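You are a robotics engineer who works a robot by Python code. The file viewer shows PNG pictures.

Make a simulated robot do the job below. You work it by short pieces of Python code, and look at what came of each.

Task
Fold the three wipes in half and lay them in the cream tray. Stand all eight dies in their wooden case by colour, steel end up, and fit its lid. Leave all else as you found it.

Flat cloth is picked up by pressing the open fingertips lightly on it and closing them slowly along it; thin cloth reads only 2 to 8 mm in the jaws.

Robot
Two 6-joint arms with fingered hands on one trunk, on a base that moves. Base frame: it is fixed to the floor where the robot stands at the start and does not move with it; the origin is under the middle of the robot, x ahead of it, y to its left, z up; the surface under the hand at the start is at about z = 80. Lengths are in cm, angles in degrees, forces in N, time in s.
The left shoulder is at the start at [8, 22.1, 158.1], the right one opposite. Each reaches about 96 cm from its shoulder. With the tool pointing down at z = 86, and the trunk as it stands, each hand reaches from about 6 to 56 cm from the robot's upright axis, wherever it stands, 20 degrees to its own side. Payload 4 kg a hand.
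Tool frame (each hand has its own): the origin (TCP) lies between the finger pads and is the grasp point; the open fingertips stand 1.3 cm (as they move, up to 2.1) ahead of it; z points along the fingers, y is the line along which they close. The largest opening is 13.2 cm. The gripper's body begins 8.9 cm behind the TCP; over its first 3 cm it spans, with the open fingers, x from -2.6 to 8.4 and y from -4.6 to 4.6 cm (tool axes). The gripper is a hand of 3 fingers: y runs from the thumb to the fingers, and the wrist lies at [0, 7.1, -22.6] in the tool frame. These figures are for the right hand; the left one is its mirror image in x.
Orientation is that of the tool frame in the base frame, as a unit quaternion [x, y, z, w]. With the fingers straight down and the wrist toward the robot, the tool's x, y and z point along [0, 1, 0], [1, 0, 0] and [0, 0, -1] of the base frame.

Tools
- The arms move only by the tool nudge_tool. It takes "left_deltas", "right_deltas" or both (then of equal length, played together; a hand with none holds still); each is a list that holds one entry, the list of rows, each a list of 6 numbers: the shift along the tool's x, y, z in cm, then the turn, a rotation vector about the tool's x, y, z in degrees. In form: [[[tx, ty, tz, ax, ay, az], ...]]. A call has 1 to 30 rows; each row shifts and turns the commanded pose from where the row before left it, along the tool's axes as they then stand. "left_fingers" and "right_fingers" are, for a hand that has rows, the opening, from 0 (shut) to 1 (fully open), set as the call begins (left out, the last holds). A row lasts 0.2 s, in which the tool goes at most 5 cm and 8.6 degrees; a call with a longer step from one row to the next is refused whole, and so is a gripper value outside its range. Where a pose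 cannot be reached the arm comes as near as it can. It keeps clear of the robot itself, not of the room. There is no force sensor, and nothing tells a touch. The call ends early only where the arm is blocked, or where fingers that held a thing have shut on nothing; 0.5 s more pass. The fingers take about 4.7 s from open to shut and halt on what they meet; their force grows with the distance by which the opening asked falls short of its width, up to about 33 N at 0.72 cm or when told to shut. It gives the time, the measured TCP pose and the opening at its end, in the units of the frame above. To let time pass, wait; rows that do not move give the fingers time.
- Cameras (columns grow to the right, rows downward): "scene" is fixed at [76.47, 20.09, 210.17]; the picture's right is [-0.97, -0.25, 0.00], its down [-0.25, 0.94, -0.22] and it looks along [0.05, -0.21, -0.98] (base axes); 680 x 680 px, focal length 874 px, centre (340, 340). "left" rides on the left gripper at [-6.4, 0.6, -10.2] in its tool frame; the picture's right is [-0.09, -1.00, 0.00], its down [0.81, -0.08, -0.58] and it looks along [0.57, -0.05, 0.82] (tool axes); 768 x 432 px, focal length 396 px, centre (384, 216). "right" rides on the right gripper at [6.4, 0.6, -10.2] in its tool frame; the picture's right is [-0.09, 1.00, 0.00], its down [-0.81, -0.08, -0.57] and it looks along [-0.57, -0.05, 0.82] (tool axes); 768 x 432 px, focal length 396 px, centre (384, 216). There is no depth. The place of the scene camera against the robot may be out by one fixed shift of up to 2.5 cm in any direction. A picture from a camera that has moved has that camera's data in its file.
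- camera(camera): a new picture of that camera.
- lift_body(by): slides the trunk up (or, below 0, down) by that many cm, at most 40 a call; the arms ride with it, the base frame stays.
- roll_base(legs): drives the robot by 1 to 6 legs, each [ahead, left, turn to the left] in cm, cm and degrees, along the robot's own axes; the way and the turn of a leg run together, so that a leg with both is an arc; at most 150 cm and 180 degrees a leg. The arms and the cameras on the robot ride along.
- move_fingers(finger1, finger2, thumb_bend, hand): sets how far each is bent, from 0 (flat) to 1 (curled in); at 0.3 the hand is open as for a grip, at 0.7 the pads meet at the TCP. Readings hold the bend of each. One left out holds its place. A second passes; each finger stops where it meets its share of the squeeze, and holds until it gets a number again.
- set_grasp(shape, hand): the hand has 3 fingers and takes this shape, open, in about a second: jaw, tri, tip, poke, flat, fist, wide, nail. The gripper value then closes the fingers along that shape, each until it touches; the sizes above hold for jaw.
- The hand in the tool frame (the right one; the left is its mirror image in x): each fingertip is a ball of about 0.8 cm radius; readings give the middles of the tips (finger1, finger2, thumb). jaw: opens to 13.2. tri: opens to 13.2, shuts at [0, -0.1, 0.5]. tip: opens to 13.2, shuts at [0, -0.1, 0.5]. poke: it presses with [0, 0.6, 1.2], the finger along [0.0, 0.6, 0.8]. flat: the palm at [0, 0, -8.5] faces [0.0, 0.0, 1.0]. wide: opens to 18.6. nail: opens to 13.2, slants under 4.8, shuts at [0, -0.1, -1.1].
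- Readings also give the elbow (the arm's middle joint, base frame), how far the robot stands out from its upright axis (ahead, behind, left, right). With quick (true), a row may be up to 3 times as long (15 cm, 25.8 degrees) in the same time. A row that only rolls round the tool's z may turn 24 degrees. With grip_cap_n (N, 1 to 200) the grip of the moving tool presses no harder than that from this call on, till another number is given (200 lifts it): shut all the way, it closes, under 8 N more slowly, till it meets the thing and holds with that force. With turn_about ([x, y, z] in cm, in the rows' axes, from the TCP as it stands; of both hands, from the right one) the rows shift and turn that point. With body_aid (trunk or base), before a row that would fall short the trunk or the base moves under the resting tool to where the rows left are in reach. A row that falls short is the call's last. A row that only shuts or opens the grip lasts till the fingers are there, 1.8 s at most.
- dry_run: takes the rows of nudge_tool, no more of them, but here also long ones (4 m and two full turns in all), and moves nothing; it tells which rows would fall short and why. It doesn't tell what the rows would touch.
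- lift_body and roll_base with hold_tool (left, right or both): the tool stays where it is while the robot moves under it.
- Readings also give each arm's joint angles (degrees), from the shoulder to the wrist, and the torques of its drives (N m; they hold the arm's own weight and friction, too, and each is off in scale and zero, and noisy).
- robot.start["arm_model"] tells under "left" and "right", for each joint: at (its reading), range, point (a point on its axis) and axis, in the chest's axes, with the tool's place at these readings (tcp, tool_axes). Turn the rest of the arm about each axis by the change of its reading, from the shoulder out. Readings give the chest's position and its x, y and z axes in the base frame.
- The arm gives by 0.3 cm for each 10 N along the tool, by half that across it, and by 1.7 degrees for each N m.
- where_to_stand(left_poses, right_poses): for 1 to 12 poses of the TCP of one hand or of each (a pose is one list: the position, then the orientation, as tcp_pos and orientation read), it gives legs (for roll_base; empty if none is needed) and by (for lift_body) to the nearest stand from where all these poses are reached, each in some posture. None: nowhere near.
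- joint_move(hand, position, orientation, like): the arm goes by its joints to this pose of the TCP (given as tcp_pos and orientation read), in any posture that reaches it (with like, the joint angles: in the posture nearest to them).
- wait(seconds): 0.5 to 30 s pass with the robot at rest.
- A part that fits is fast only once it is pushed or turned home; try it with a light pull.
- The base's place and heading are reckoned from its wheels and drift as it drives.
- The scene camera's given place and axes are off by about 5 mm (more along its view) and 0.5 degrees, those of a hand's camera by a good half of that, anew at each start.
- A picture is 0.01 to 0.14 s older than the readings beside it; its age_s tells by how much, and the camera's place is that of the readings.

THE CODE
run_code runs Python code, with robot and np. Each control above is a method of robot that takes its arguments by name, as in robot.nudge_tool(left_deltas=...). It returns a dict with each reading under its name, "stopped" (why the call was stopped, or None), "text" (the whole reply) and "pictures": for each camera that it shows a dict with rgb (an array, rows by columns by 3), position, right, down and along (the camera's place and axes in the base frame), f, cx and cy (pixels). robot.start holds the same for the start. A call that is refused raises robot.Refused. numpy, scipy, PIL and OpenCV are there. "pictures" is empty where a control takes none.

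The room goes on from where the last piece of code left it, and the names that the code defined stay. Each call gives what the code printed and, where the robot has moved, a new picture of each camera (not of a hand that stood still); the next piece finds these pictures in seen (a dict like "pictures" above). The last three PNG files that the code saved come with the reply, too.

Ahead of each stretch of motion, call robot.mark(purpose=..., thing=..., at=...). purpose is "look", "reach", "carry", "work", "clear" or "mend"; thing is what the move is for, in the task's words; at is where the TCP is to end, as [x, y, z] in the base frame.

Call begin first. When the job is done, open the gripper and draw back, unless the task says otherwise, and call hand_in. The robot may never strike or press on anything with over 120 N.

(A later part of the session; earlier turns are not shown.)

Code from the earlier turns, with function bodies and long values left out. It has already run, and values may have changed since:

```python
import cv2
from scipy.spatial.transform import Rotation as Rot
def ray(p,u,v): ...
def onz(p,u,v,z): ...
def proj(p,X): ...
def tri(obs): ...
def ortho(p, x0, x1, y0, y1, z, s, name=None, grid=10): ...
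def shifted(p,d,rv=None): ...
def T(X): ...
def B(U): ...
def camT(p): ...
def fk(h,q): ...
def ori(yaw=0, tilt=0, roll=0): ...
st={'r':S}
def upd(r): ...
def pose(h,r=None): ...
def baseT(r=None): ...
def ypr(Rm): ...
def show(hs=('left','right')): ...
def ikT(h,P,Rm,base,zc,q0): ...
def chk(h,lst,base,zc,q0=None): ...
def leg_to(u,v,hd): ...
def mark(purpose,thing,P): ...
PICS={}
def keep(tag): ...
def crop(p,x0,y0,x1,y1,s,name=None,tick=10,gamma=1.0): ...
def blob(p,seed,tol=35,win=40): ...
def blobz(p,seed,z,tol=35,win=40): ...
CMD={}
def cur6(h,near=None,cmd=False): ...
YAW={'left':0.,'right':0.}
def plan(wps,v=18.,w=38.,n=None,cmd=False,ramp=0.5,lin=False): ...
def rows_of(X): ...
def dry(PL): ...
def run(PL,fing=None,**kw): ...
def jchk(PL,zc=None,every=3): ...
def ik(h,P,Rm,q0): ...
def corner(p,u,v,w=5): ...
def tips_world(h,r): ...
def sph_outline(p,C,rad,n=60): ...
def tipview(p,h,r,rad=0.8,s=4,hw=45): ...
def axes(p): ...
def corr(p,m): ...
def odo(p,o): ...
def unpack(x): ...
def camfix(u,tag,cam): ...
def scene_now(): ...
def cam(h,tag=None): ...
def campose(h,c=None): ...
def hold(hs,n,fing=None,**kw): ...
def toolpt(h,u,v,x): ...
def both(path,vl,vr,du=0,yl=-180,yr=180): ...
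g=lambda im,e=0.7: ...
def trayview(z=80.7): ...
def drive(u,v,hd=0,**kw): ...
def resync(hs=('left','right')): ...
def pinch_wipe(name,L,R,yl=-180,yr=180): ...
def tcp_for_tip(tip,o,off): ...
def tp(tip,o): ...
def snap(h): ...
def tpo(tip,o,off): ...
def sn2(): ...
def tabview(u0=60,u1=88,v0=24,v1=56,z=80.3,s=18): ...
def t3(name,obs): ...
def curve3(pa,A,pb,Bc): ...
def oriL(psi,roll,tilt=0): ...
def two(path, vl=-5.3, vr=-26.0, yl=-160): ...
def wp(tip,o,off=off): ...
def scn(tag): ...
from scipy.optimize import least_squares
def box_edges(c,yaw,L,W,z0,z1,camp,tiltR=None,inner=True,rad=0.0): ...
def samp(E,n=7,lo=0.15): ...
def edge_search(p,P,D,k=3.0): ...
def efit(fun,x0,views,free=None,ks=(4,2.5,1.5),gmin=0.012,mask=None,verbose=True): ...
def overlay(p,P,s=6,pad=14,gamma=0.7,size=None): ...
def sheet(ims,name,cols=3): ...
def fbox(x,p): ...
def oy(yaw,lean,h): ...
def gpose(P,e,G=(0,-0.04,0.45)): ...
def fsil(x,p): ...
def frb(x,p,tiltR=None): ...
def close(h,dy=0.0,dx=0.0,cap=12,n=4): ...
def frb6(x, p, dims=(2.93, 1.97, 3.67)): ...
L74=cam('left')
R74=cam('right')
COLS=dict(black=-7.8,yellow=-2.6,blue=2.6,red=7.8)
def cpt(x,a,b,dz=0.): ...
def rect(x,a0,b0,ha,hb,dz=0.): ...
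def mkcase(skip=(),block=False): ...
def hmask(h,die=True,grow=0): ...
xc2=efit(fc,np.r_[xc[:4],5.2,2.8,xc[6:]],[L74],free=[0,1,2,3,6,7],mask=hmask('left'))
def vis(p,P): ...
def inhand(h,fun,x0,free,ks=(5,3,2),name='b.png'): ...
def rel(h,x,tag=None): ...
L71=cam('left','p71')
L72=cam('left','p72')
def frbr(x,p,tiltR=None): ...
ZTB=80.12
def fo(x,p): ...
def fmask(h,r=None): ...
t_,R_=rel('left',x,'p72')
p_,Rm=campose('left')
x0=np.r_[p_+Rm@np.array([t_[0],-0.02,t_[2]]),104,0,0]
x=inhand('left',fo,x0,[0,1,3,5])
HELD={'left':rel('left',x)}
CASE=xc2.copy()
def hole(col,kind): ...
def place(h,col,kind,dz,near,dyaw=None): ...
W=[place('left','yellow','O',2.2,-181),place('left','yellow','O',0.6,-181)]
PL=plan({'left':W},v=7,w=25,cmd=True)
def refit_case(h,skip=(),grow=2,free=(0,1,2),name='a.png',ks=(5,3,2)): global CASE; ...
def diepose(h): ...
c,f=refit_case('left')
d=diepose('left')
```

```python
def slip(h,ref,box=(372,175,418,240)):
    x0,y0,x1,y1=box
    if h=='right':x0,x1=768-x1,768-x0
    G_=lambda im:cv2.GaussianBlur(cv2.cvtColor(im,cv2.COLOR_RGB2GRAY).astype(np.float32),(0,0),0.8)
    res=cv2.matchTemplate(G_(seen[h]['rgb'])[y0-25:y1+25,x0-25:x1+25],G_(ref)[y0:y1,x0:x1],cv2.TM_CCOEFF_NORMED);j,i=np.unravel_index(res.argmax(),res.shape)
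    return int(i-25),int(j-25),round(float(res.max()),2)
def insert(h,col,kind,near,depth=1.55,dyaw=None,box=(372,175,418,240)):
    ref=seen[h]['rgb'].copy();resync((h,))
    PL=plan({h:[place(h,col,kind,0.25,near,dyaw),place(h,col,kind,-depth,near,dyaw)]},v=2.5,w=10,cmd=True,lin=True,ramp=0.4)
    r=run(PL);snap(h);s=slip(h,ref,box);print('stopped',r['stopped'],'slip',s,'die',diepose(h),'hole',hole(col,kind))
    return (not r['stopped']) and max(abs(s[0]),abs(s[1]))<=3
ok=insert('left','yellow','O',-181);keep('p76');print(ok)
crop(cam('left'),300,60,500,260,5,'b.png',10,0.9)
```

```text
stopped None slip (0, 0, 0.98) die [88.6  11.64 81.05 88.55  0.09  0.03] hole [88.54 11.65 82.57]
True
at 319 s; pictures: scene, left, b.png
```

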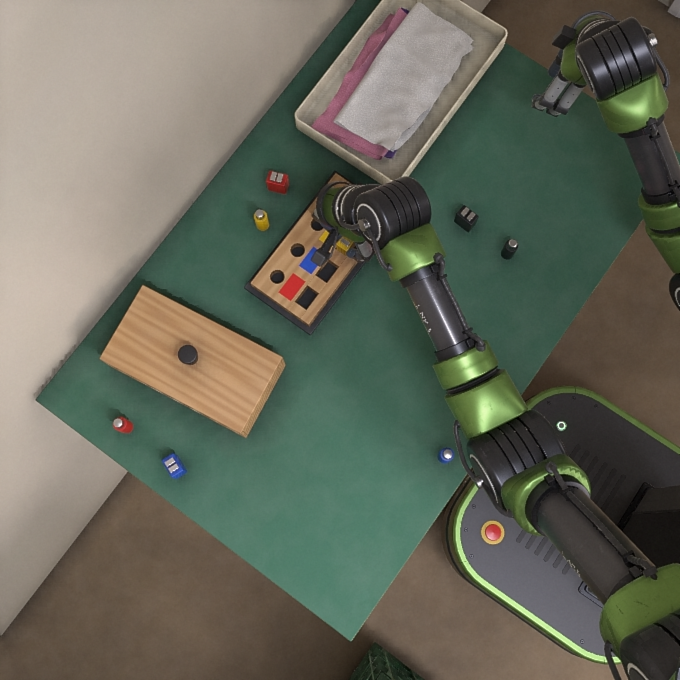

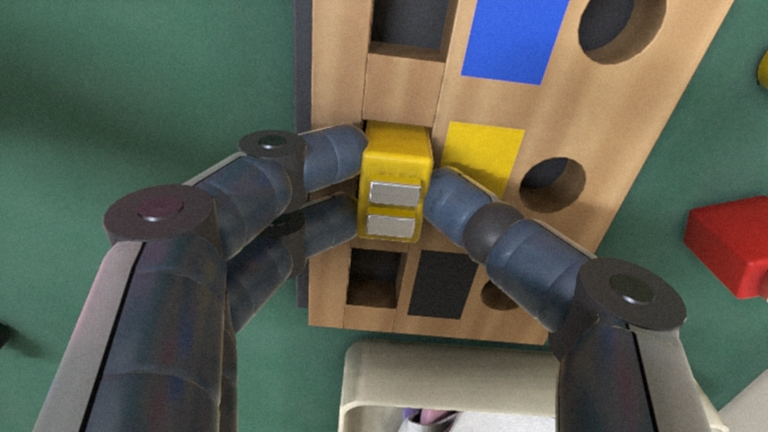

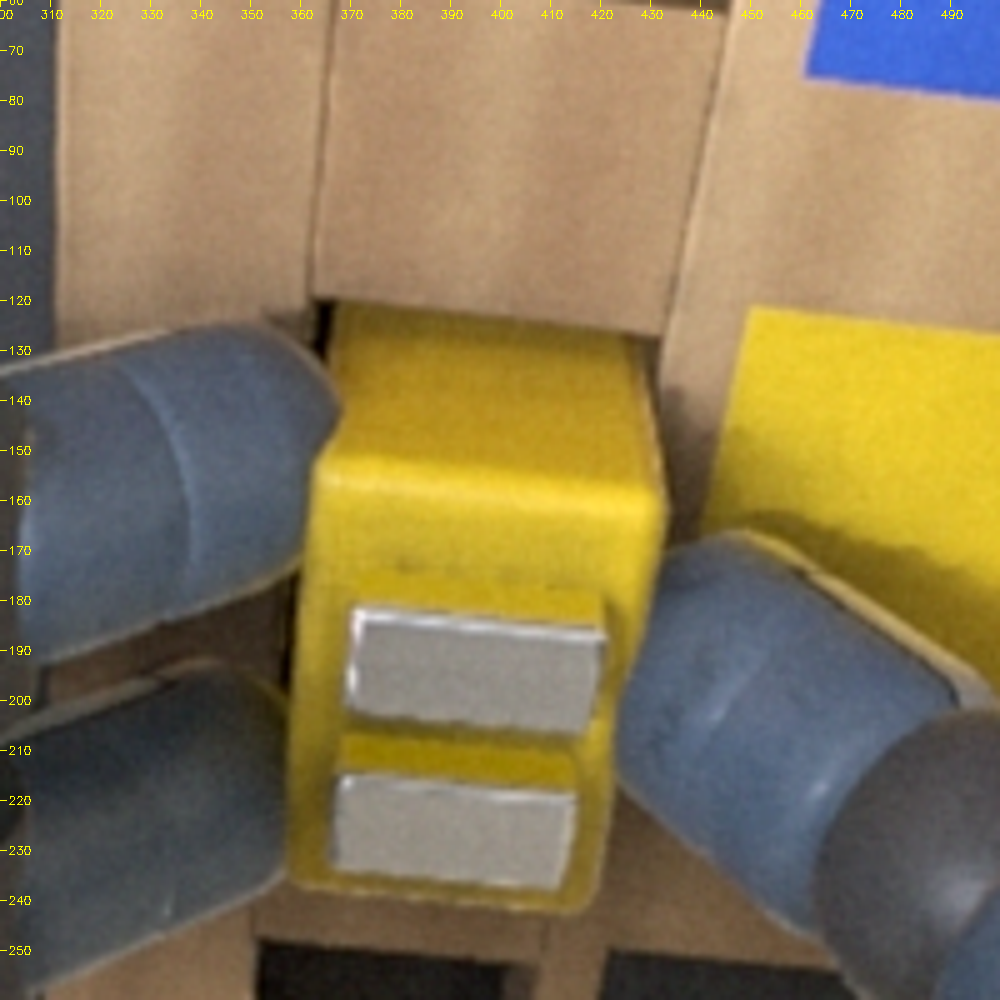

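```python
OFF=np.array([0.54,-0.65,0.0])
def sn3():
    q=scene_now();q['position']=q['position']+OFF;return q
Sn=sn3()
efit(mkcase(block=True),CASE,[scn('p70')],free=[0,1,2])
D={}
D['blackO']=efit(fo,[76.0,-2.3,ZTB,-5.3,0,0],[R74],free=[0,1,3],ks=(9,6,3,2))
D['redO']=efit(fo,[103.4,9.4,ZTB,19,0,0],[L74,cam('left','p75')],free=[0,1,3],ks=(9,6,3,2))
D['blueO']=efit(fo,[89.2,53.7,ZTB,-15,0,0],[Sn],free=[0,1,3],ks=(5,3,2))
def fcyl(x,p,R=1.0,H=3.7,tip=None):
    # x: bottom centre u,v,z, (unused), tilt about u, about v ; silhouette lines + near bottom arc
    Rt=Rot.from_euler('xy',x[4:6],degrees=True).as_matrix();o=np.array(x[:3]);cl=Rt.T@(p['position']-o)
    d=np.hypot(cl[0],cl[1]);az=np.arctan2(cl[1],cl[0]);al=np.arccos(min(0.99,R/d));P=[];Dn=[]
    for s in (-1,1):
        for z in np.linspace(0.3,H-0.3,9):P.append([R*np.cos(az+s*al),R*np.sin(az+s*al),z]);Dn.append([0,0,1])
    for t in az+np.linspace(-0.85,0.85,11)*al:P.append([R*np.cos(t),R*np.sin(t),0]);Dn.append([-np.sin(t),np.cos(t),0])
    return o+np.array(P)@Rt.T,np.array(Dn)@Rt.T
D['yellowR']=efit(fcyl,[101.5,16.2,ZTB,0,0,0],[L74,cam('left','p75')],free=[0,1],ks=(9,6,3,2))
sheet([overlay(R74,fo(D['blackO'],R74)[0],size=380),overlay(L74,fo(D['redO'],L74)[0],size=380),overlay(Sn,fo(D['blueO'],Sn)[0],size=380),overlay(L74,vis(L74,fcyl(D['yellowR'],L74)[0]),size=380)],'a.png')
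for nm,(x,y) in dict(redR=(119.5,423),blueR=(447,455),blackR=(513,242),yellowR=(260,214)).items():print(nm,onz(Sn,x,y,85.1))
sheet([crop(Sn,x-20,y-20,x+20,y+20,9,None,10) for x,y in [(122,425),(447,455),(510,248),(262,220)]],'b.png',2)
```

```text
fit [90.86 14.87 -0.84 82.57  5.2   2.8   5.5  10.98] n 282 rms 0.20
fit [75.8  -2.37 80.12 -5.95  0.    0.  ] n 38 rms 0.29
fit [103.35   9.37  80.12  19.65   0.     0.  ] n 68 rms 0.31
fit [ 89.77  53.73  80.12 -16.7    0.     0.  ] n 35 rms 0.62
fit [101.82  15.91  80.12   0.     0.     0.  ] n 35 rms 0.58
redR [99.4  53.22 85.1 ]
blueR [58.37 29.91 85.1 ]
blackR [67.94 -2.2  85.1 ]
yellowR [101.67  15.98  85.1 ]
at 319 s; pictures: a.png, b.png
```

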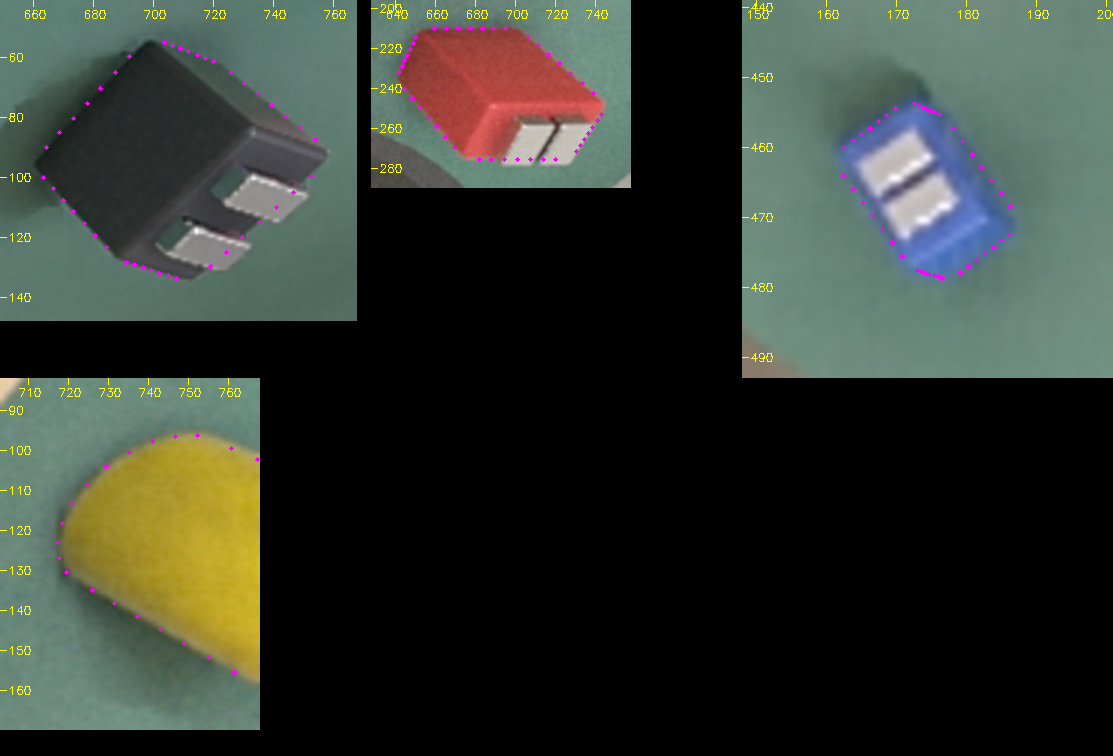

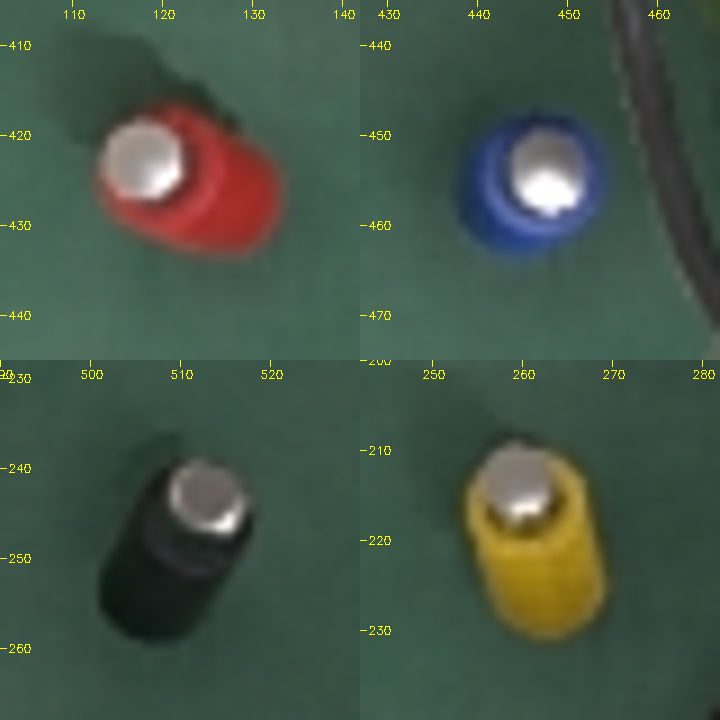

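```python
def flid(x,p): return samp(box_edges(x[:2],x[2],x[3],x[4],x[5],x[6],p['position']),12,0.05)
LID=efit(flid,[95.8,39.9,7,24,12.6,ZTB,87.2],[Sn],free=[0,1,2,3,4,6],ks=(6,4,2))
print(np.round([e[0] for e in rect([LID[0],LID[1],LID[2],LID[6]],0,0,LID[3]/2,LID[4]/2)],1))
sheet([overlay(Sn,flid(LID,Sn)[0],size=900)],'a.png')
def c6(h): return tuple(cur6(h,YAW[h],True))
def go(W,fing=None,v=18,w=38,pre=0,check=True,**kw):
    PL=plan(W,v=v,w=w,cmd=True)
    if pre: PL={h:np.vstack([X[:1]]*pre+[X]) for h,X in PL.items()}
    if check:
        for i in range(0,len(next(iter(PL.values())))-1,30):
            if i: break
            tx=robot.dry_run(**{h+'_deltas':[rows_of(X)[:30]] for h,X in PL.items()})['text']
            if 'every row' not in tx: print(tx);jchk(PL);return None
    r=run(PL,fing=fing,**kw);return r
resync()
l0=np.array(c6('left'));r0=c6('right')
eB=(-106.7,0,0);eK=oy(84.1,12,'right')
WL=[tuple(l0+[0,0,3.2,0,0,0]),(87.3,21,92.3,-165,0,0),(88.3,44,93.8,-124,0,0),gpose((89.7,53.6,90),(-108,0,0)),gpose((89.77,53.73,86.6),eB)]
WR=[r0,r0,(75.8,-9,91.5,97,12,1.5),gpose((75.8,-2.6,88),oy(86,12,'right')),gpose((75.8,-2.37,86.6),eK)]
PL=plan({'left':WL,'right':WR},v=18,w=38,cmd=True);jchk(PL);print(len(PL['left']))
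```

```text
fit [97.57 39.41  7.16 25.67 13.22 80.12 80.23] n 96 rms 0.52
[[ 85.7  31.3  80.2]
 [111.1  34.5  80.2]
 [109.5  47.6  80.2]
 [ 84.   44.4  80.2]]
left max err 0.00 min [ -29.   25.    0.   73.  -36.  -95. -151.] max [   8.   30.    0.   96.  -19.  -68. -120.] step [3. 2. 0. 6. 2. 5. 5.]
right max err 0.00 min [ -15.    6.    0.  109.  -46. -114. -130.] max [ 16.   9.   0. 121. -27. -95. -86.] step [4. 1. 0. 3. 3. 3. 7.]
18
at 319 s; pictures: a.png
```

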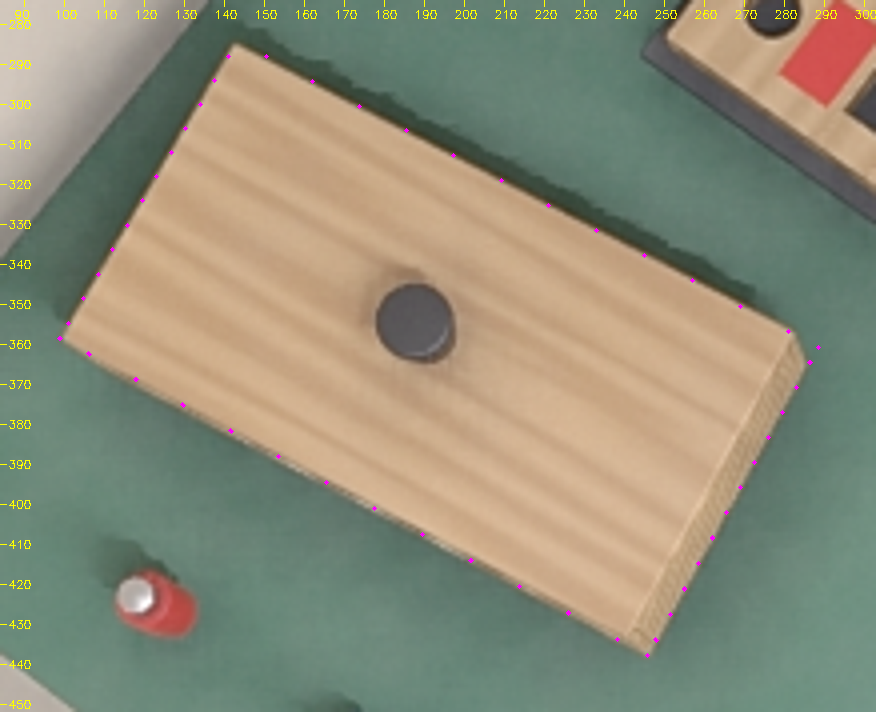

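```python
def letgo(h,what,P,f=0.225,n=4):
    mark('clear',what,P);return hold((h,),n,fing=f)
letgo('left','yellow oblong die',l0[:3]+[0,0,3.2])
mark('reach','blue oblong die',(89.8,53.7,83.5))
r=go({'left':WL,'right':WR});show()
snap('left');snap('right');snap('scene');keep('p77');resync()
def look_die(h,key,fun,free,ks=(12,8,4,2),grow=14):
    c=cam(h);D[key]=efit(fun,D[key],[c],free=free,ks=ks,mask=hmask(h,False,0) if grow is None else None);return overlay(c,vis(c,fun(D[key],c)[0]),size=560,pad=30)
sheet([look_die('left','blueO',fo,[0,1,3]),look_die('right','blackO',fo,[0,1,3])],'a.png')
```

```text
t 324.9 base [24.1  16.92 -0.19] chest z 134.07 out [70.0, 29.0, 43.0, 31.0]
left [89.66 53.8  86.92] yaw/tilt/roll [-106.79   -0.1    -0.46] w 2.94 q [8.3, 29.9, 0.0, 76.9, -35.2, -87.8, -119.6] 
    tips [[-1.23, 2.19, 0.63], [1.17, 2.36, 0.47], [0.0, -2.39, 0.43]] bend [0.61, 0.61, 0.61] tq [1.29, 23.88, 0.02, 4.44, -0.42, -0.11, -0.03]
right [75.69 -2.26 87.15] yaw/tilt/roll [84.   11.95 -1.16] w 3.26 q [-14.5, 7.2, 0.0, 109.6, -45.9, -113.7, -85.6] 
    tips [[1.12, 2.51, 0.67], [-1.2, 2.49, 0.63], [0.03, -2.57, 0.43]] bend [0.6, 0.6, 0.6] tq [1.56, 9.38, -0.72, 5.71, -0.53, 0.21, -0.12]
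fit [ 89.86  53.81  80.12 -16.7    0.     0.  ] n 21 rms 0.75
fit [75.89 -2.23 80.12 -1.31  0.    0.  ] n 24 rms 0.96
at 325 s; pictures: scene, right, left, a.png
```

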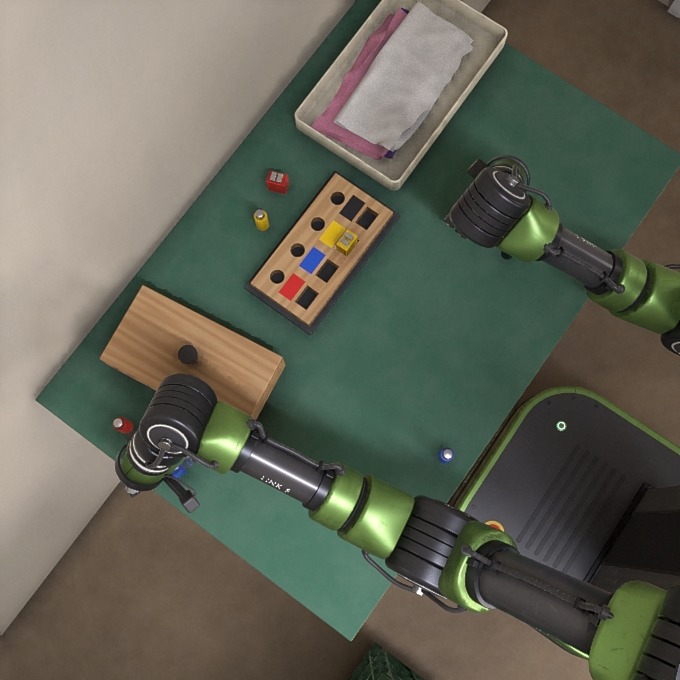

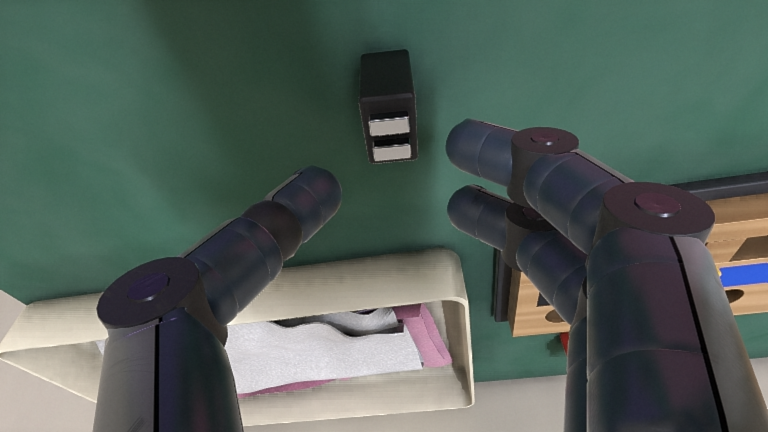

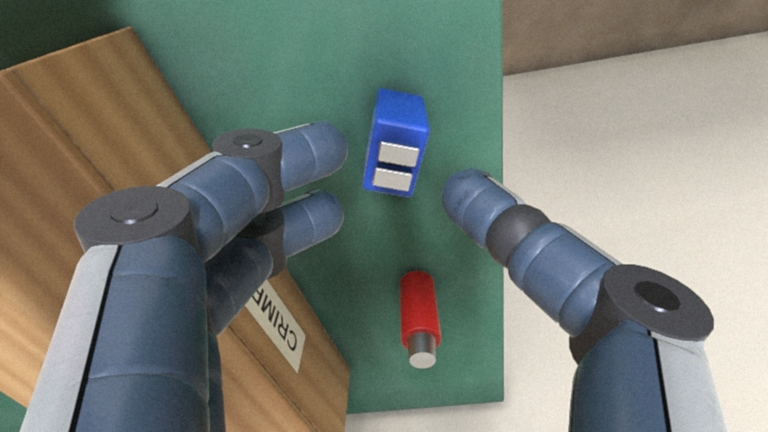

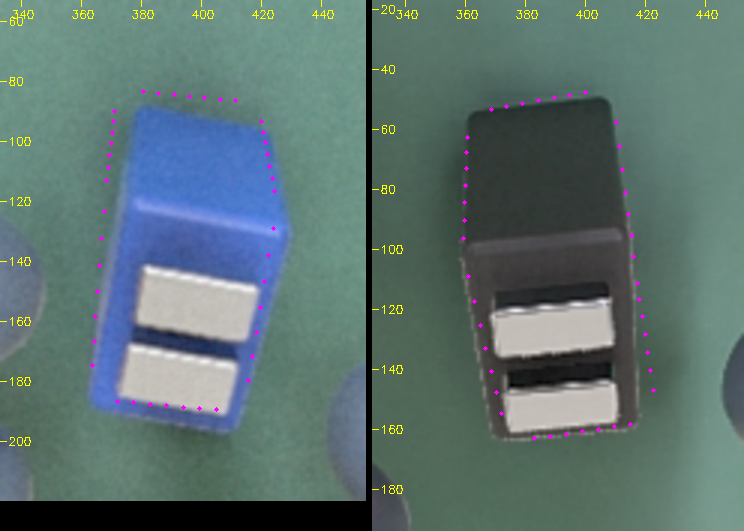

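```python
VIS={'frozen':False}
def box_edges(c,yaw,L,W,z0,z1,camp,tiltR=None,inner=True,rad=0.0):
    Rz=Rot.from_euler('z',yaw,degrees=True).as_matrix()
    if tiltR is not None:Rz=tiltR@Rz
    o=np.array([c[0],c[1],z0]);h=np.array([L/2,W/2,(z1-z0)/2]);m=o+Rz@np.array([0,0,h[2]])
    key=tuple(np.round(camp,4))
    if not VIS['frozen']: VIS[key]=(Rz.T@(camp-m))/h
    cl=VIS[key];E=[]
    for ax in range(3):
        i,j=[k for k in range(3) if k!=ax]
        for si in (-1,1):
            for sj in (-1,1):
                vi=si*cl[i]>1;vj=sj*cl[j]>1
                if (vi!=vj) or (inner and vi and vj):
                    a=np.zeros(3);a[i]=si*h[i];a[j]=sj*h[j];b=a.copy();a[ax]=-h[ax];b[ax]=h[ax]
                    E.append((m+Rz@a,m+Rz@b))
    return E
_ls=least_squares
def least_squares(*a,**k):
    VIS['frozen']=True
    try:return _ls(*a,**k)
    finally:VIS['frozen']=False
Lc=cam('left');Rc=cam('right')
xa=efit(frbr,[90.15,53.75,-21,3,2,ZTB,ZTB+3.62,0.2],[Lc],free=[0,1,2],ks=(8,5,3,2))
xa=efit(frbr,xa,[Lc],free=[0,1,2,3,4,6],ks=(6,4,3,2))
xb=efit(frbr,[75.9,-2.3,-5,3,2,ZTB,ZTB+3.62,0.2],[Rc],free=[0,1,2],ks=(8,5,3,2))
xb2=efit(frbr,xb,[Rc],free=[0,1,2,3,4,6],ks=(4,3,2))
xr=efit(frbr,[103.35,9.37,19.6,3,2,ZTB,ZTB+3.62,0.2],[L74,cam('left','p75')],free=[0,1,2,3,4,6],ks=(4,3,2))
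sheet([overlay(Lc,frbr(xa,Lc)[0],size=560),overlay(Rc,frbr(xb,Rc)[0],size=560)],'a.png')
```

```text
fit [ 90.15  53.84 -22.2    3.     2.    80.12  83.74   0.2 ] n 42 rms 0.26
fit [ 90.5   53.71 -21.53   3.77   1.98  80.12  82.51   0.2 ] n 40 rms 0.32
fit [75.92 -2.36 -4.78  3.    2.   80.12 83.74  0.2 ] n 32 rms 0.82
fit [75.88 -2.34 -5.56  2.92  1.93 80.12 83.65  0.2 ] n 41 rms 0.18
fit [103.34   9.38  20.51   2.98   1.97  80.12  83.76   0.2 ] n 68 rms 0.25
at 325 s; pictures: a.png
```

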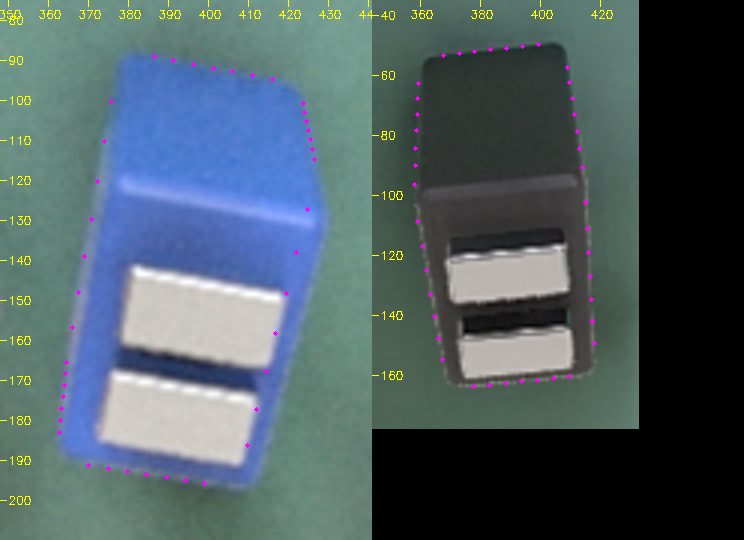

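```python
D['blueO']=efit(fo,[90.15,53.84,ZTB,-22.2,0,0],[Lc],free=[0,1,3],ks=(3,2))
efit(frbr,xb2,[Rc,R74],free=[0,1,2,3,4,5,6],ks=(4,3,2))
efit(fo,[75.9,-2.35,ZTB,-5.5,0,0],[Rc,R74],free=[0,1,2,3],ks=(4,3,2))
efit(fo,[75.9,-2.35,ZTB,-5.5,0,0],[Rc],free=[0,1,2,3],ks=(4,3,2))
crop(Rc,345,35,435,175,6,'a.png',10,0.7)
print(campose('right')[0],ypr(campose('right')[1]))
for nm,(x,y) in dict(thumb=(312,194),f1=(477,147),f2=(476,210)).items(): print(nm,toolpt('right',x,y,{'thumb':0.0,'f1':1.2,'f2':-1.2}[nm]))
```

```text
fit [ 90.15  53.84  80.12 -22.03   0.     0.  ] n 42 rms 0.30
fit [75.88 -2.34 -5.47  2.87  1.94 80.05 83.69  0.2 ] n 70 rms 0.25
fit [75.82 -2.33 80.06 -3.89  0.    0.  ] n 63 rms 0.52
fit [76.14 -2.38 79.66 -5.58  0.    0.  ] n 41 rms 0.28
[75.75 -2.36 87.05] [84.04 12.01 -1.06]
thumb [ 0.   -2.58  0.24]
f1 [1.2  2.57 0.13]
f2 [-1.2   2.67  0.36]
at 325 s; pictures: a.png
```

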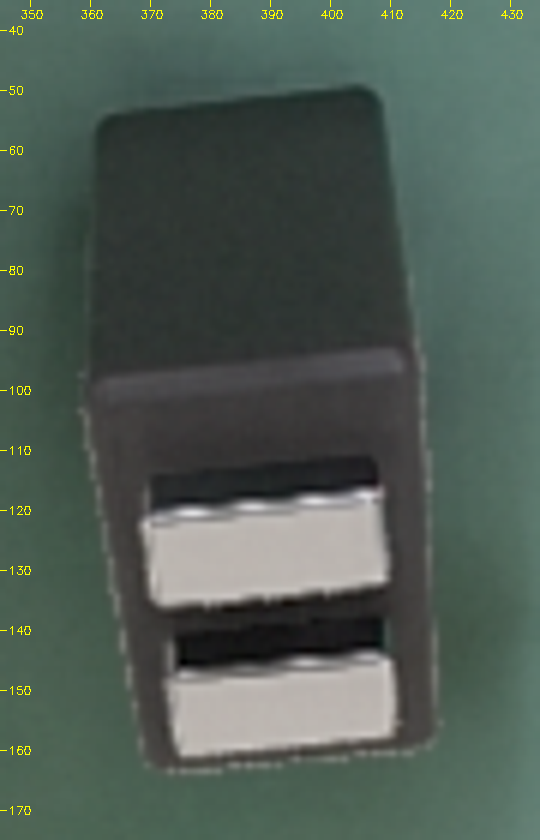

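```python
D['blackO']=np.array([75.88,-2.34,ZTB,-5.5,0,0])
def fok(x,p): return frbr([x[0],x[1],x[3],2.91,1.935,x[2],x[2]+3.56,0.2],p,tiltR=Rot.from_euler('xy',x[4:6],degrees=True).as_matrix())
def descend(J):
    """J: {hand:(key,fun,e,hgt,G)}; lower round the die, measure, return centring errors in tool axes"""
    resync(tuple(J));W={}
    for h,(key,fun,e,hg,G) in J.items():
        x=D[key];z0=CMD[h][0][2];W[h]=[gpose((x[0],x[1],max(ZTB+hg+1.5,z0-1.8)),e,G),gpose((x[0],x[1],ZTB+hg),e,G)]
    run(plan(W,v=5,w=20,cmd=True));out={};ims=[]
    for h,(key,fun,e,hg,G) in J.items():
        snap(h);c=cam(h);D[key]=efit(fun,D[key],[c],free=[0,1,3] if key[-1]=='O' else [0,1],ks=(5,3,2));x=D[key]
        p,Rm=campose(h);out[h]=Rm.T@(np.array([x[0],x[1],ZTB+hg])-p)-np.array(G);print(h,'centring error',out[h],'tool',p,ypr(Rm))
        ims.append(overlay(c,fun(x,c)[0],size=560,pad=50))
    sheet(ims,'a.png');resync(tuple(J));return out
def grip(J,err,cap=12,n=4):
    k={}
    for h in J:
        p,Rm=CMD[h];d=Rm@err[h];d[2]=0;d=Rm.T@d
        if np.linalg.norm(d)<0.04:d=d*0
        k[h+'_deltas']=[[list(map(float,d))+[0,0,0]]+[[0]*6]*(n-1)];k[h+'_fingers']=0.0;CMD[h]=(p+Rm@d,Rm)
    r=upd(robot.nudge_tool(**k,grip_cap_n=cap));ims=[]
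    for h,(key,fun,e,hg,G) in J.items():
        snap(h);c=cam(h);print(h,'width',r[h+'_gripper_width'],r[h+'_fingertips'])
        x=efit(fun,D[key],[c],free=[0,1,3,4,5] if key[-1]=='O' else [0,1,4,5],ks=(5,3,2),mask=fmask(h,r));HELD[h]=rel(h,x);print('  in tool',HELD[h][0])
        ims.append(overlay(c,fun(x,c)[0],size=560,pad=50))
    sheet(ims,'b.png')
G0=(0,-0.03,0.45)
J={'left':('blueO',fo,(-112.0,0,0),2.95,G0),'right':('blackO',fok,oy(84.5,12,'right'),2.88,G0)}
mark('reach','blue and black oblong dies',(90.15,53.84,83.5))
err=descend(J);keep('p78')
if max(np.linalg.norm(e[:2]) for e in err.values())<0.2: grip(J,err);keep('p79')
```

```text
fit [ 90.12  53.81  80.12 -22.28   0.     0.  ] n 42 rms 0.35
left centring error [-0.04  0.03 -0.03] tool [90.15 53.79 83.49] [-111.81   -0.14    0.05]
fit [75.88 -2.35 80.12 -5.32  0.    0.  ] n 32 rms 0.40
right centring error [-0.03 -0.02 -0.1 ] tool [75.78 -2.29 83.34] [84.06 11.81 -1.78]
left width 1.66 [[-1.23, 1.4, 0.46], [1.23, 1.68, 0.56], [0.0, -1.63, 0.26]]
fit [ 90.24  53.85  80.12 -22.16  -0.34  -6.07] n 29 rms 0.63
  in tool [ 0.08 -0.17  3.36]
right width 1.5 [[1.18, 1.5, 0.53], [-1.18, 1.44, 0.47], [0.0, -1.7, 0.44]]
fit [75.8  -2.33 80.12 -2.04  2.09  8.68] n 23 rms 0.66
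  in tool [0.7  0.02 3.21]
at 329 s; pictures: scene, right, left, a.png, b.png
```

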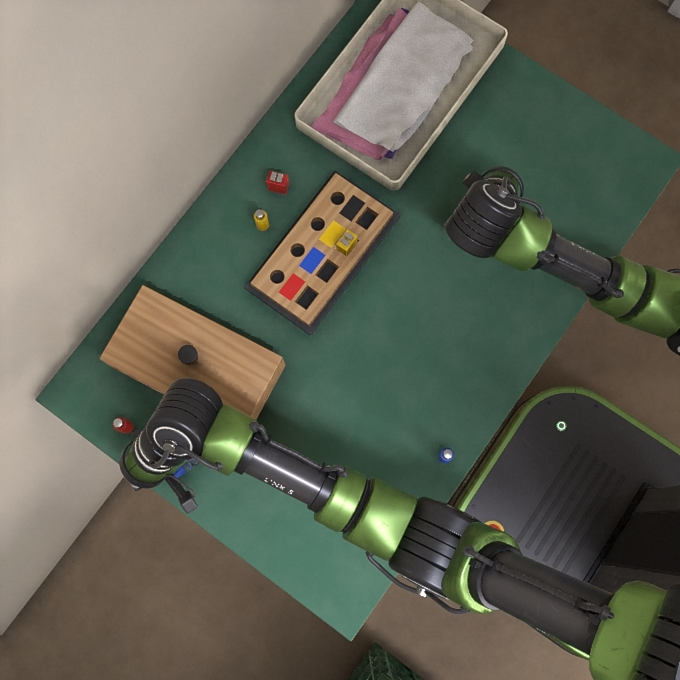

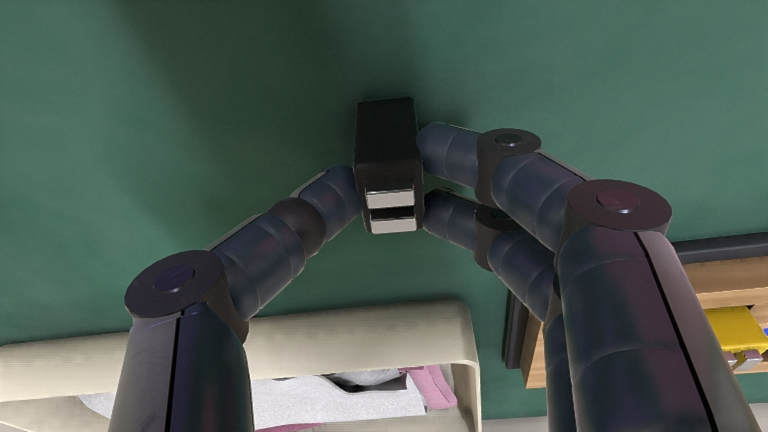

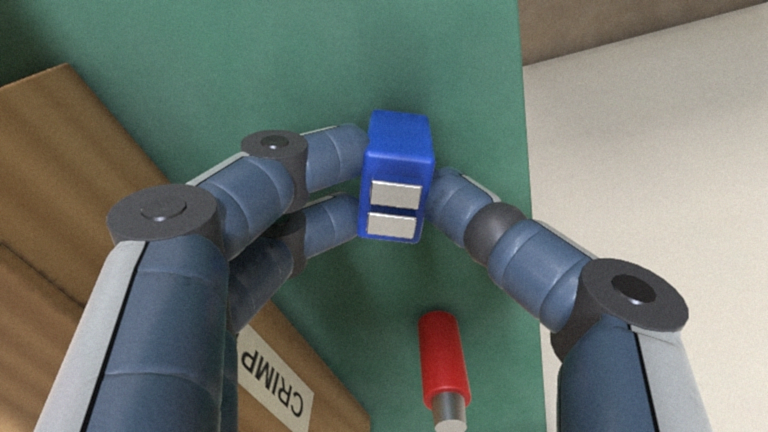

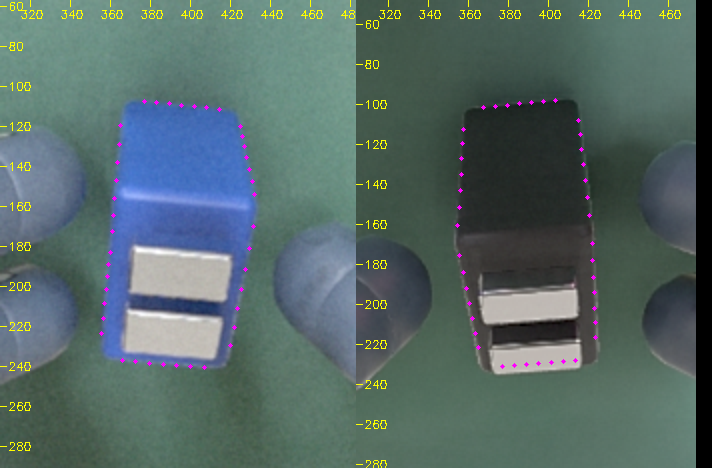

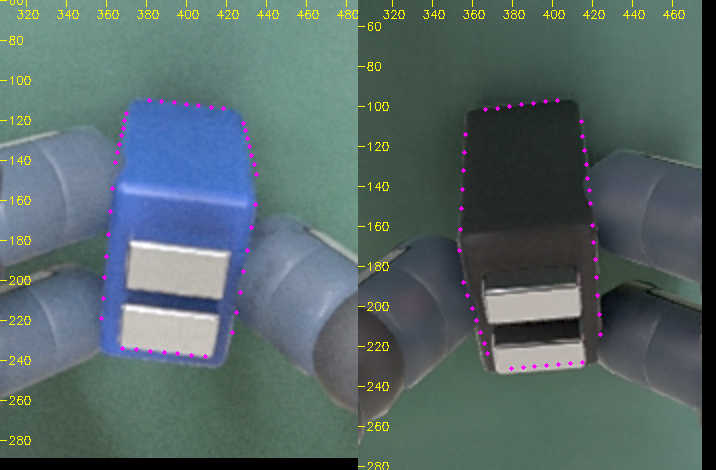

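```python
def ecc(a,b,box,mode=cv2.MOTION_TRANSLATION):
    x0,y0,x1,y1=[int(round(v)) for v in box]
    G_=lambda im:cv2.GaussianBlur(np.sqrt(im.astype(np.float32)).max(-1)*0.5+np.sqrt(im.astype(np.float32)).min(-1)*0.5,(0,0),0.9)
    A=G_(a)[y0:y1,x0:x1];Bi=G_(b);m=14;y00=max(0,y0-m)
    res=cv2.matchTemplate(Bi[y00:y1+m,x0-m:x1+m],A,cv2.TM_CCOEFF_NORMED);j,i=np.unravel_index(res.argmax(),res.shape)
    Wm=np.array([[1,0,x0-m+i],[0,1,y00+j]],np.float32)
    try: cc,Wm=cv2.findTransformECC(A,Bi,Wm,mode,(3,80,1e-5),None,1)
    except cv2.error: cc=float(res.max())
    c=np.array([(x1-x0)/2,(y1-y0)/2]);return Wm[:,:2]@c+Wm[:,2]-c-[x0,y0],float(np.degrees(np.arctan2(Wm[1,0],Wm[0,0]))),round(float(cc),3)
def held_from(h,key,tag0,rgb1=None):
    """die pose in the tool: pose before closing + picture shift of its foot and of its steel end"""
    c0=cam(h,tag0);rgb1=seen[h]['rgb'] if rgb1 is None else rgb1;x=D[key].copy();ob=key[-1]=='O'
    p,Rm=campose(h,PICS[tag0][h]);toc=c0['position']-x[:3];toc[2]=0;toc/=np.linalg.norm(toc)
    foot=x[:3]+toc*(1.45 if ob else 1.0)+[0,0,0.1];top=x[:3]+[0,0,4.15 if ob else 4.95]
    a=proj(c0,foot);b=proj(c0,top)
    s0,_,q0=ecc(c0['rgb'],rgb1,(a[0]-33,a[1]-9,a[0]+33,a[1]+12))
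    s1,th,q1=ecc(c0['rgb'],rgb1,(b[0]-28,b[1]-33,b[0]+28,b[1]+27) if ob else (b[0]-30,b[1]-26,b[0]+30,b[1]+26),cv2.MOTION_EUCLIDEAN if ob else cv2.MOTION_TRANSLATION)
    d0=onz(c0,*(a+s0),foot[2])-foot;d1=onz(c0,*(b+s1),top[2])-top
    dyaw=0.
    if ob:
        t=Rm[:,1].copy();t[2]=0;t/=np.linalg.norm(t);e0=proj(c0,top+0.3*t)-b;cs,sn=np.cos(np.radians(th)),np.sin(np.radians(th));e1=np.array([[cs,-sn],[sn,cs]])@e0
        t1=onz(c0,*(b+e1),top[2])-top;dyaw=np.degrees(np.arctan2(np.cross(t,t1)[2],t@t1))
        d0=d0-np.cross([0,0,np.radians(dyaw)],foot-x[:3])*[1,1,0]
    tl=(d1-d0)/(top[2]-foot[2]);x[:2]+=d0[:2];x[3]+=dyaw;x[4]=-np.degrees(tl[1]);x[5]=np.degrees(tl[0])
    HELD[h]=rel(h,x,tag0);print(h,key,'foot px',s0,q0,'top px',s1,round(th,2),q1,'| tilt',x[4:6],'dyaw %.1f'%dyaw,'in tool',HELD[h][0]);return x
D['yellowO']=np.array([82.78,-2.17,ZTB,104.5,0,0]);held_from('left','yellowO','p72',PICS['p73']['left']['rgb'])
held_from('left','blueO','p78');held_from('right','blackO','p78')
c=cam('left','p78');D['redR']=efit(fcyl,[99.6,53.4,ZTB,0,0,0],[cam('left','p77'),c],free=[0,1],ks=(12,8,4,2))
sheet([overlay(cc,vis(cc,fcyl(D['redR'],cc)[0]),size=600,pad=40) for cc in (cam('left','p77'),c)],'a.png')
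```

```text
left yellowO foot px [-0.11  0.65] 0.875 top px [-4.64 -0.76] 1.07 0.973 | tilt [-0.22 -1.5 ] dyaw -1.3 in tool [ 0.06 -0.08  3.4 ]
left blueO foot px [4.   2.31] 0.942 top px [0.37 0.98] 1.16 0.989 | tilt [ 1.05 -1.04] dyaw -1.4 in tool [ 0.04 -0.12  3.37]
right blackO foot px [-0.97 -0.76] 0.988 top px [-0.33 -1.4 ] -0.22 0.992 | tilt [-0.28 -0.39] dyaw 0.3 in tool [ 0.6  -0.04  3.16]
fit [100.08  53.37  80.12   0.     0.     0.  ] n 58 rms 0.31
at 329 s; pictures: a.png
```

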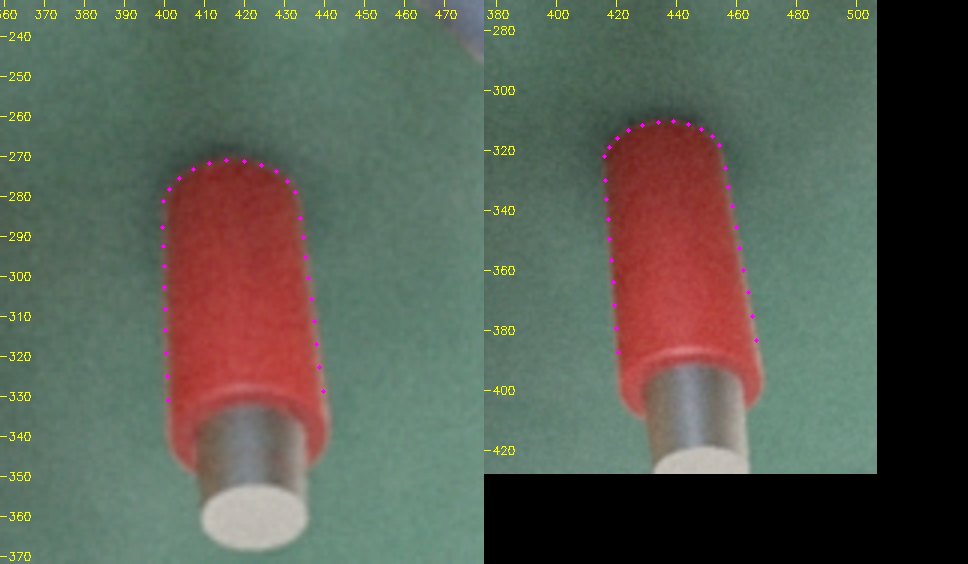

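```python
resync();l0=np.array(c6('left'));r0=np.array(c6('right'))
pk=np.array(place('right','black','O',2.0,179));print(pk)
WR=[tuple(r0+[0,0,2.5,1,0,0]),(78.5,0.5,88,*oy(112,12,'right')),(84.5,5.3,88.3,*oy(160,12,'right')),tuple(pk),place('right','black','O',0.6,179)]
WL=[tuple(l0+[0,0,3.5,0,0,0]),(89.8,52.5,91.5,-120,0,0),(88.6,41,92.6,-148,0,0),(88.3,31,92.3,-168,0,0),(88.3,28,91.8,-172,0,0)]
mark('carry','black oblong die',pk[:3]-[0,0,3.5])
r=go({'left':WL,'right':WR},v=14,w=36);show()
snap('right');snap('left');keep('p80');resync()
def hover(h,col,kind,key,tag0,skip=()):
    c,f=refit_case(h,skip,grow=4);keepH=HELD[h]
    print('since closing:',slip(h,PICS[tag0][h]['rgb']) if tag0 else None)
    d=diepose(h);print('die',d,'hole',hole(col,kind),'err',d[:2]-hole(col,kind)[:2])
    sheet([overlay(c,vis(c,f(CASE,c)[0]),size=1000,gamma=0.85)],'a.png');crop(c,310,55,470,195,6,'b.png',10,0.7)
hover('right','black','O','blackO','p79',skip=('yellowO','yellowP'))
print('left since closing',slip('left',PICS['p79']['left']['rgb']))
```

```text
[ 88.38   6.41  87.79 178.15   0.7   11.49]
t 332.9 base [24.1  16.92 -0.19] chest z 134.07 out [70.0, 29.0, 31.0, 30.0]
left [88.23 28.01 91.71] yaw/tilt/roll [-171.93    0.16    0.04] w 1.65 q [-14.0, 23.6, 0.0, 95.4, -14.2, -81.0, -160.5] 
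    tips [[-1.23, 1.4, 0.46], [1.23, 1.68, 0.56], [-0.03, -1.6, 0.41]] bend [0.66, 0.65, 0.65] tq [1.11, 22.79, 0.06, 4.72, 0.02, 0.38, 0.02]
right [88.24  6.55 86.5 ] yaw/tilt/roll [178.42   0.52  11.77] w 1.5 q [-8.4, 19.1, 0.0, 92.2, 2.5, -69.5, -165.6] 
    tips [[1.18, 1.5, 0.53], [-1.18, 1.44, 0.47], [0.0, -1.7, 0.44]] bend [0.66, 0.66, 0.65] tq [0.98, 14.81, -0.6, 7.1, -0.04, 0.7, 0.02]
fit [91.43 14.27 -1.   82.57  5.2   2.8   5.5  10.98] n 193 rms 0.44
since closing: (1, -1, 0.85)
die [88.36  6.51 83.18 89.19  0.38  0.11] hole [88.5   6.52 82.57] err [-0.14 -0.01]
left since closing (0, -1, 0.94)
at 333 s; pictures: scene, right, left, a.png, b.png
```

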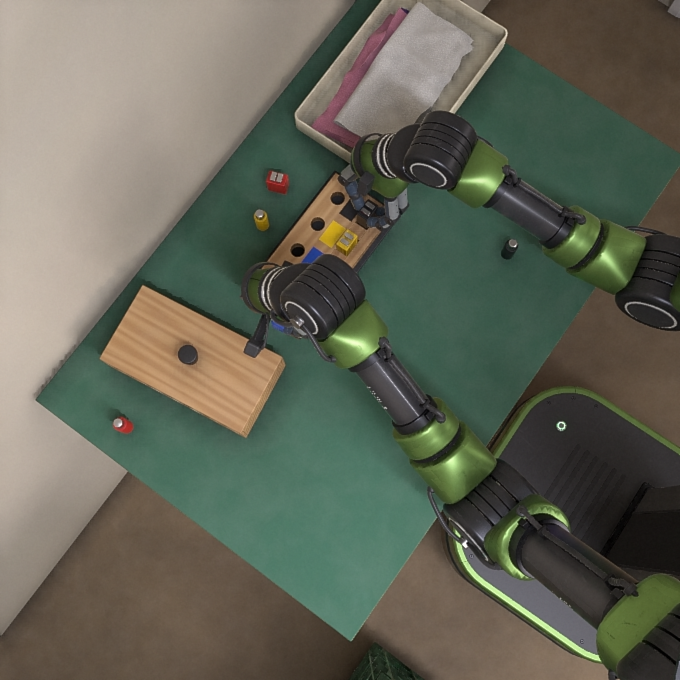

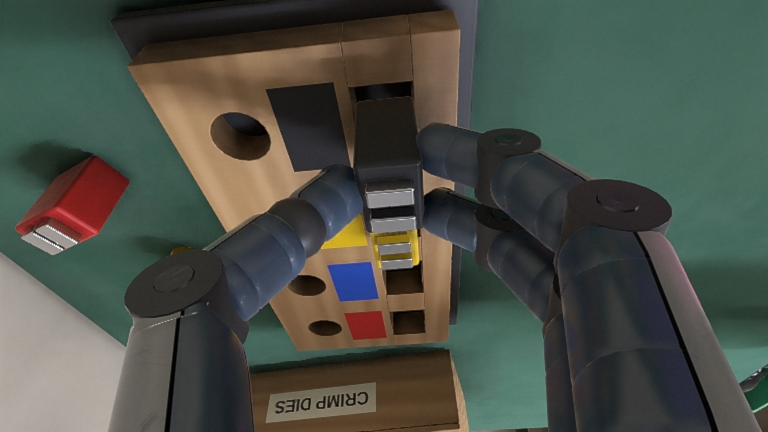

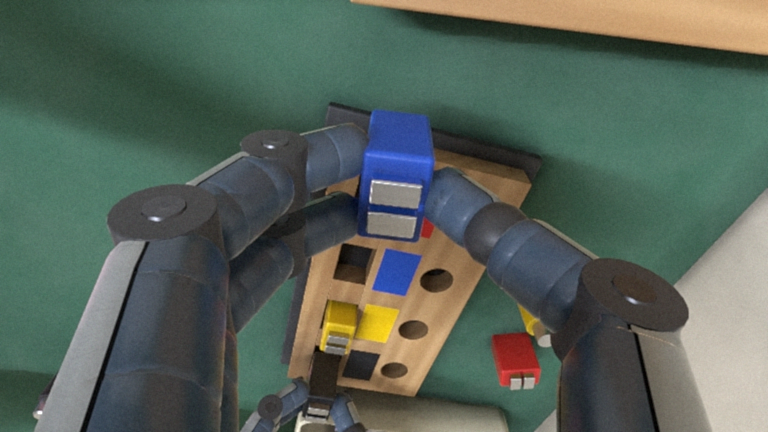

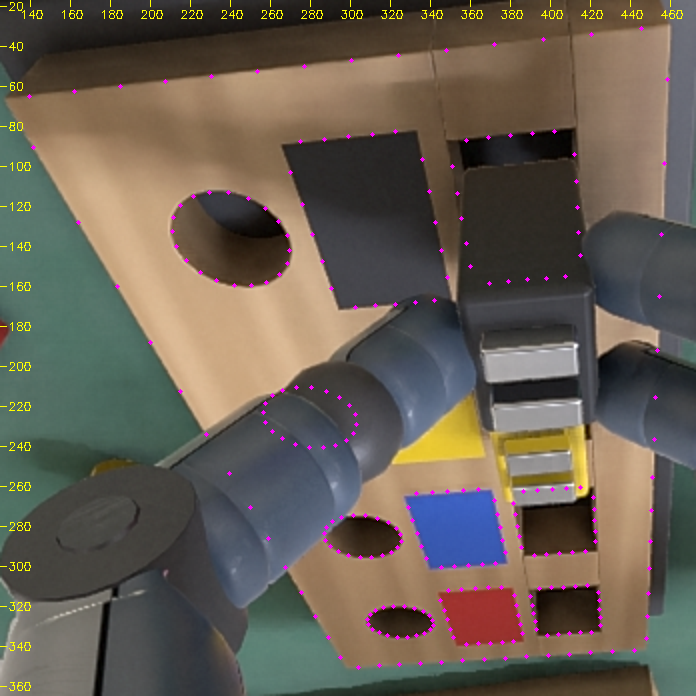

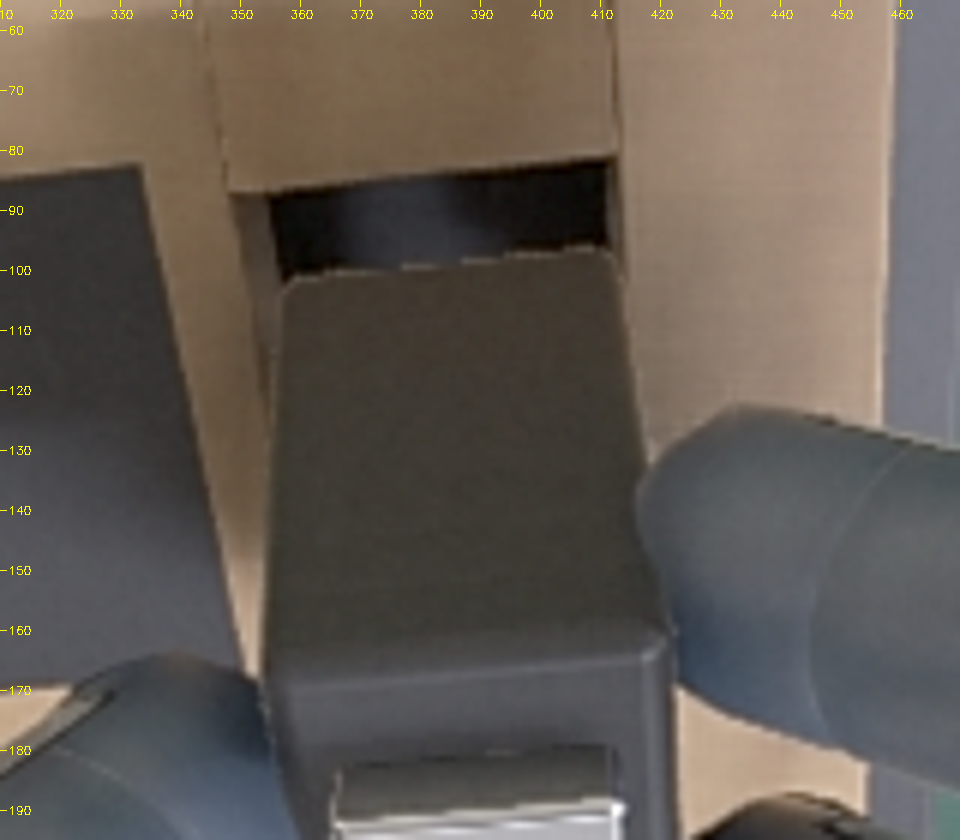

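```python
CASES={'left':np.r_[91.39,14.2,-1.13,CASE[3:]],'right':CASE.copy()}
CASE=CASE+np.array([-0.02,0,0,0,0,0,0,0])
ok=insert('right','black','O',179,depth=1.45,box=(358,180,400,234));keep('p81');print(ok)
crop(cam('right'),300,60,480,260,5,'b.png',10,0.7)
L80=cam('left','p80');CASE=CASES['left'].copy()
efit(mkcase(('yellowO','blackO'),block=True),CASE,[L80],free=[0,1,2],mask=hmask('left',True,3))
D['blackR']=np.array([67.9,-2.3,ZTB,0,0,0])
def fcy(x,p): return fcyl(x,p,1.0,4.0)
```

```text
stopped None slip (0, 0, 0.99) die [88.48  6.49 81.11 89.17 -0.01 -0.14] hole [88.48  6.52 82.57]
True
fit [91.47 14.24 -1.19 82.57  5.2   2.8   5.5  10.98] n 164 rms 0.29
at 335 s; pictures: scene, right, b.png
```

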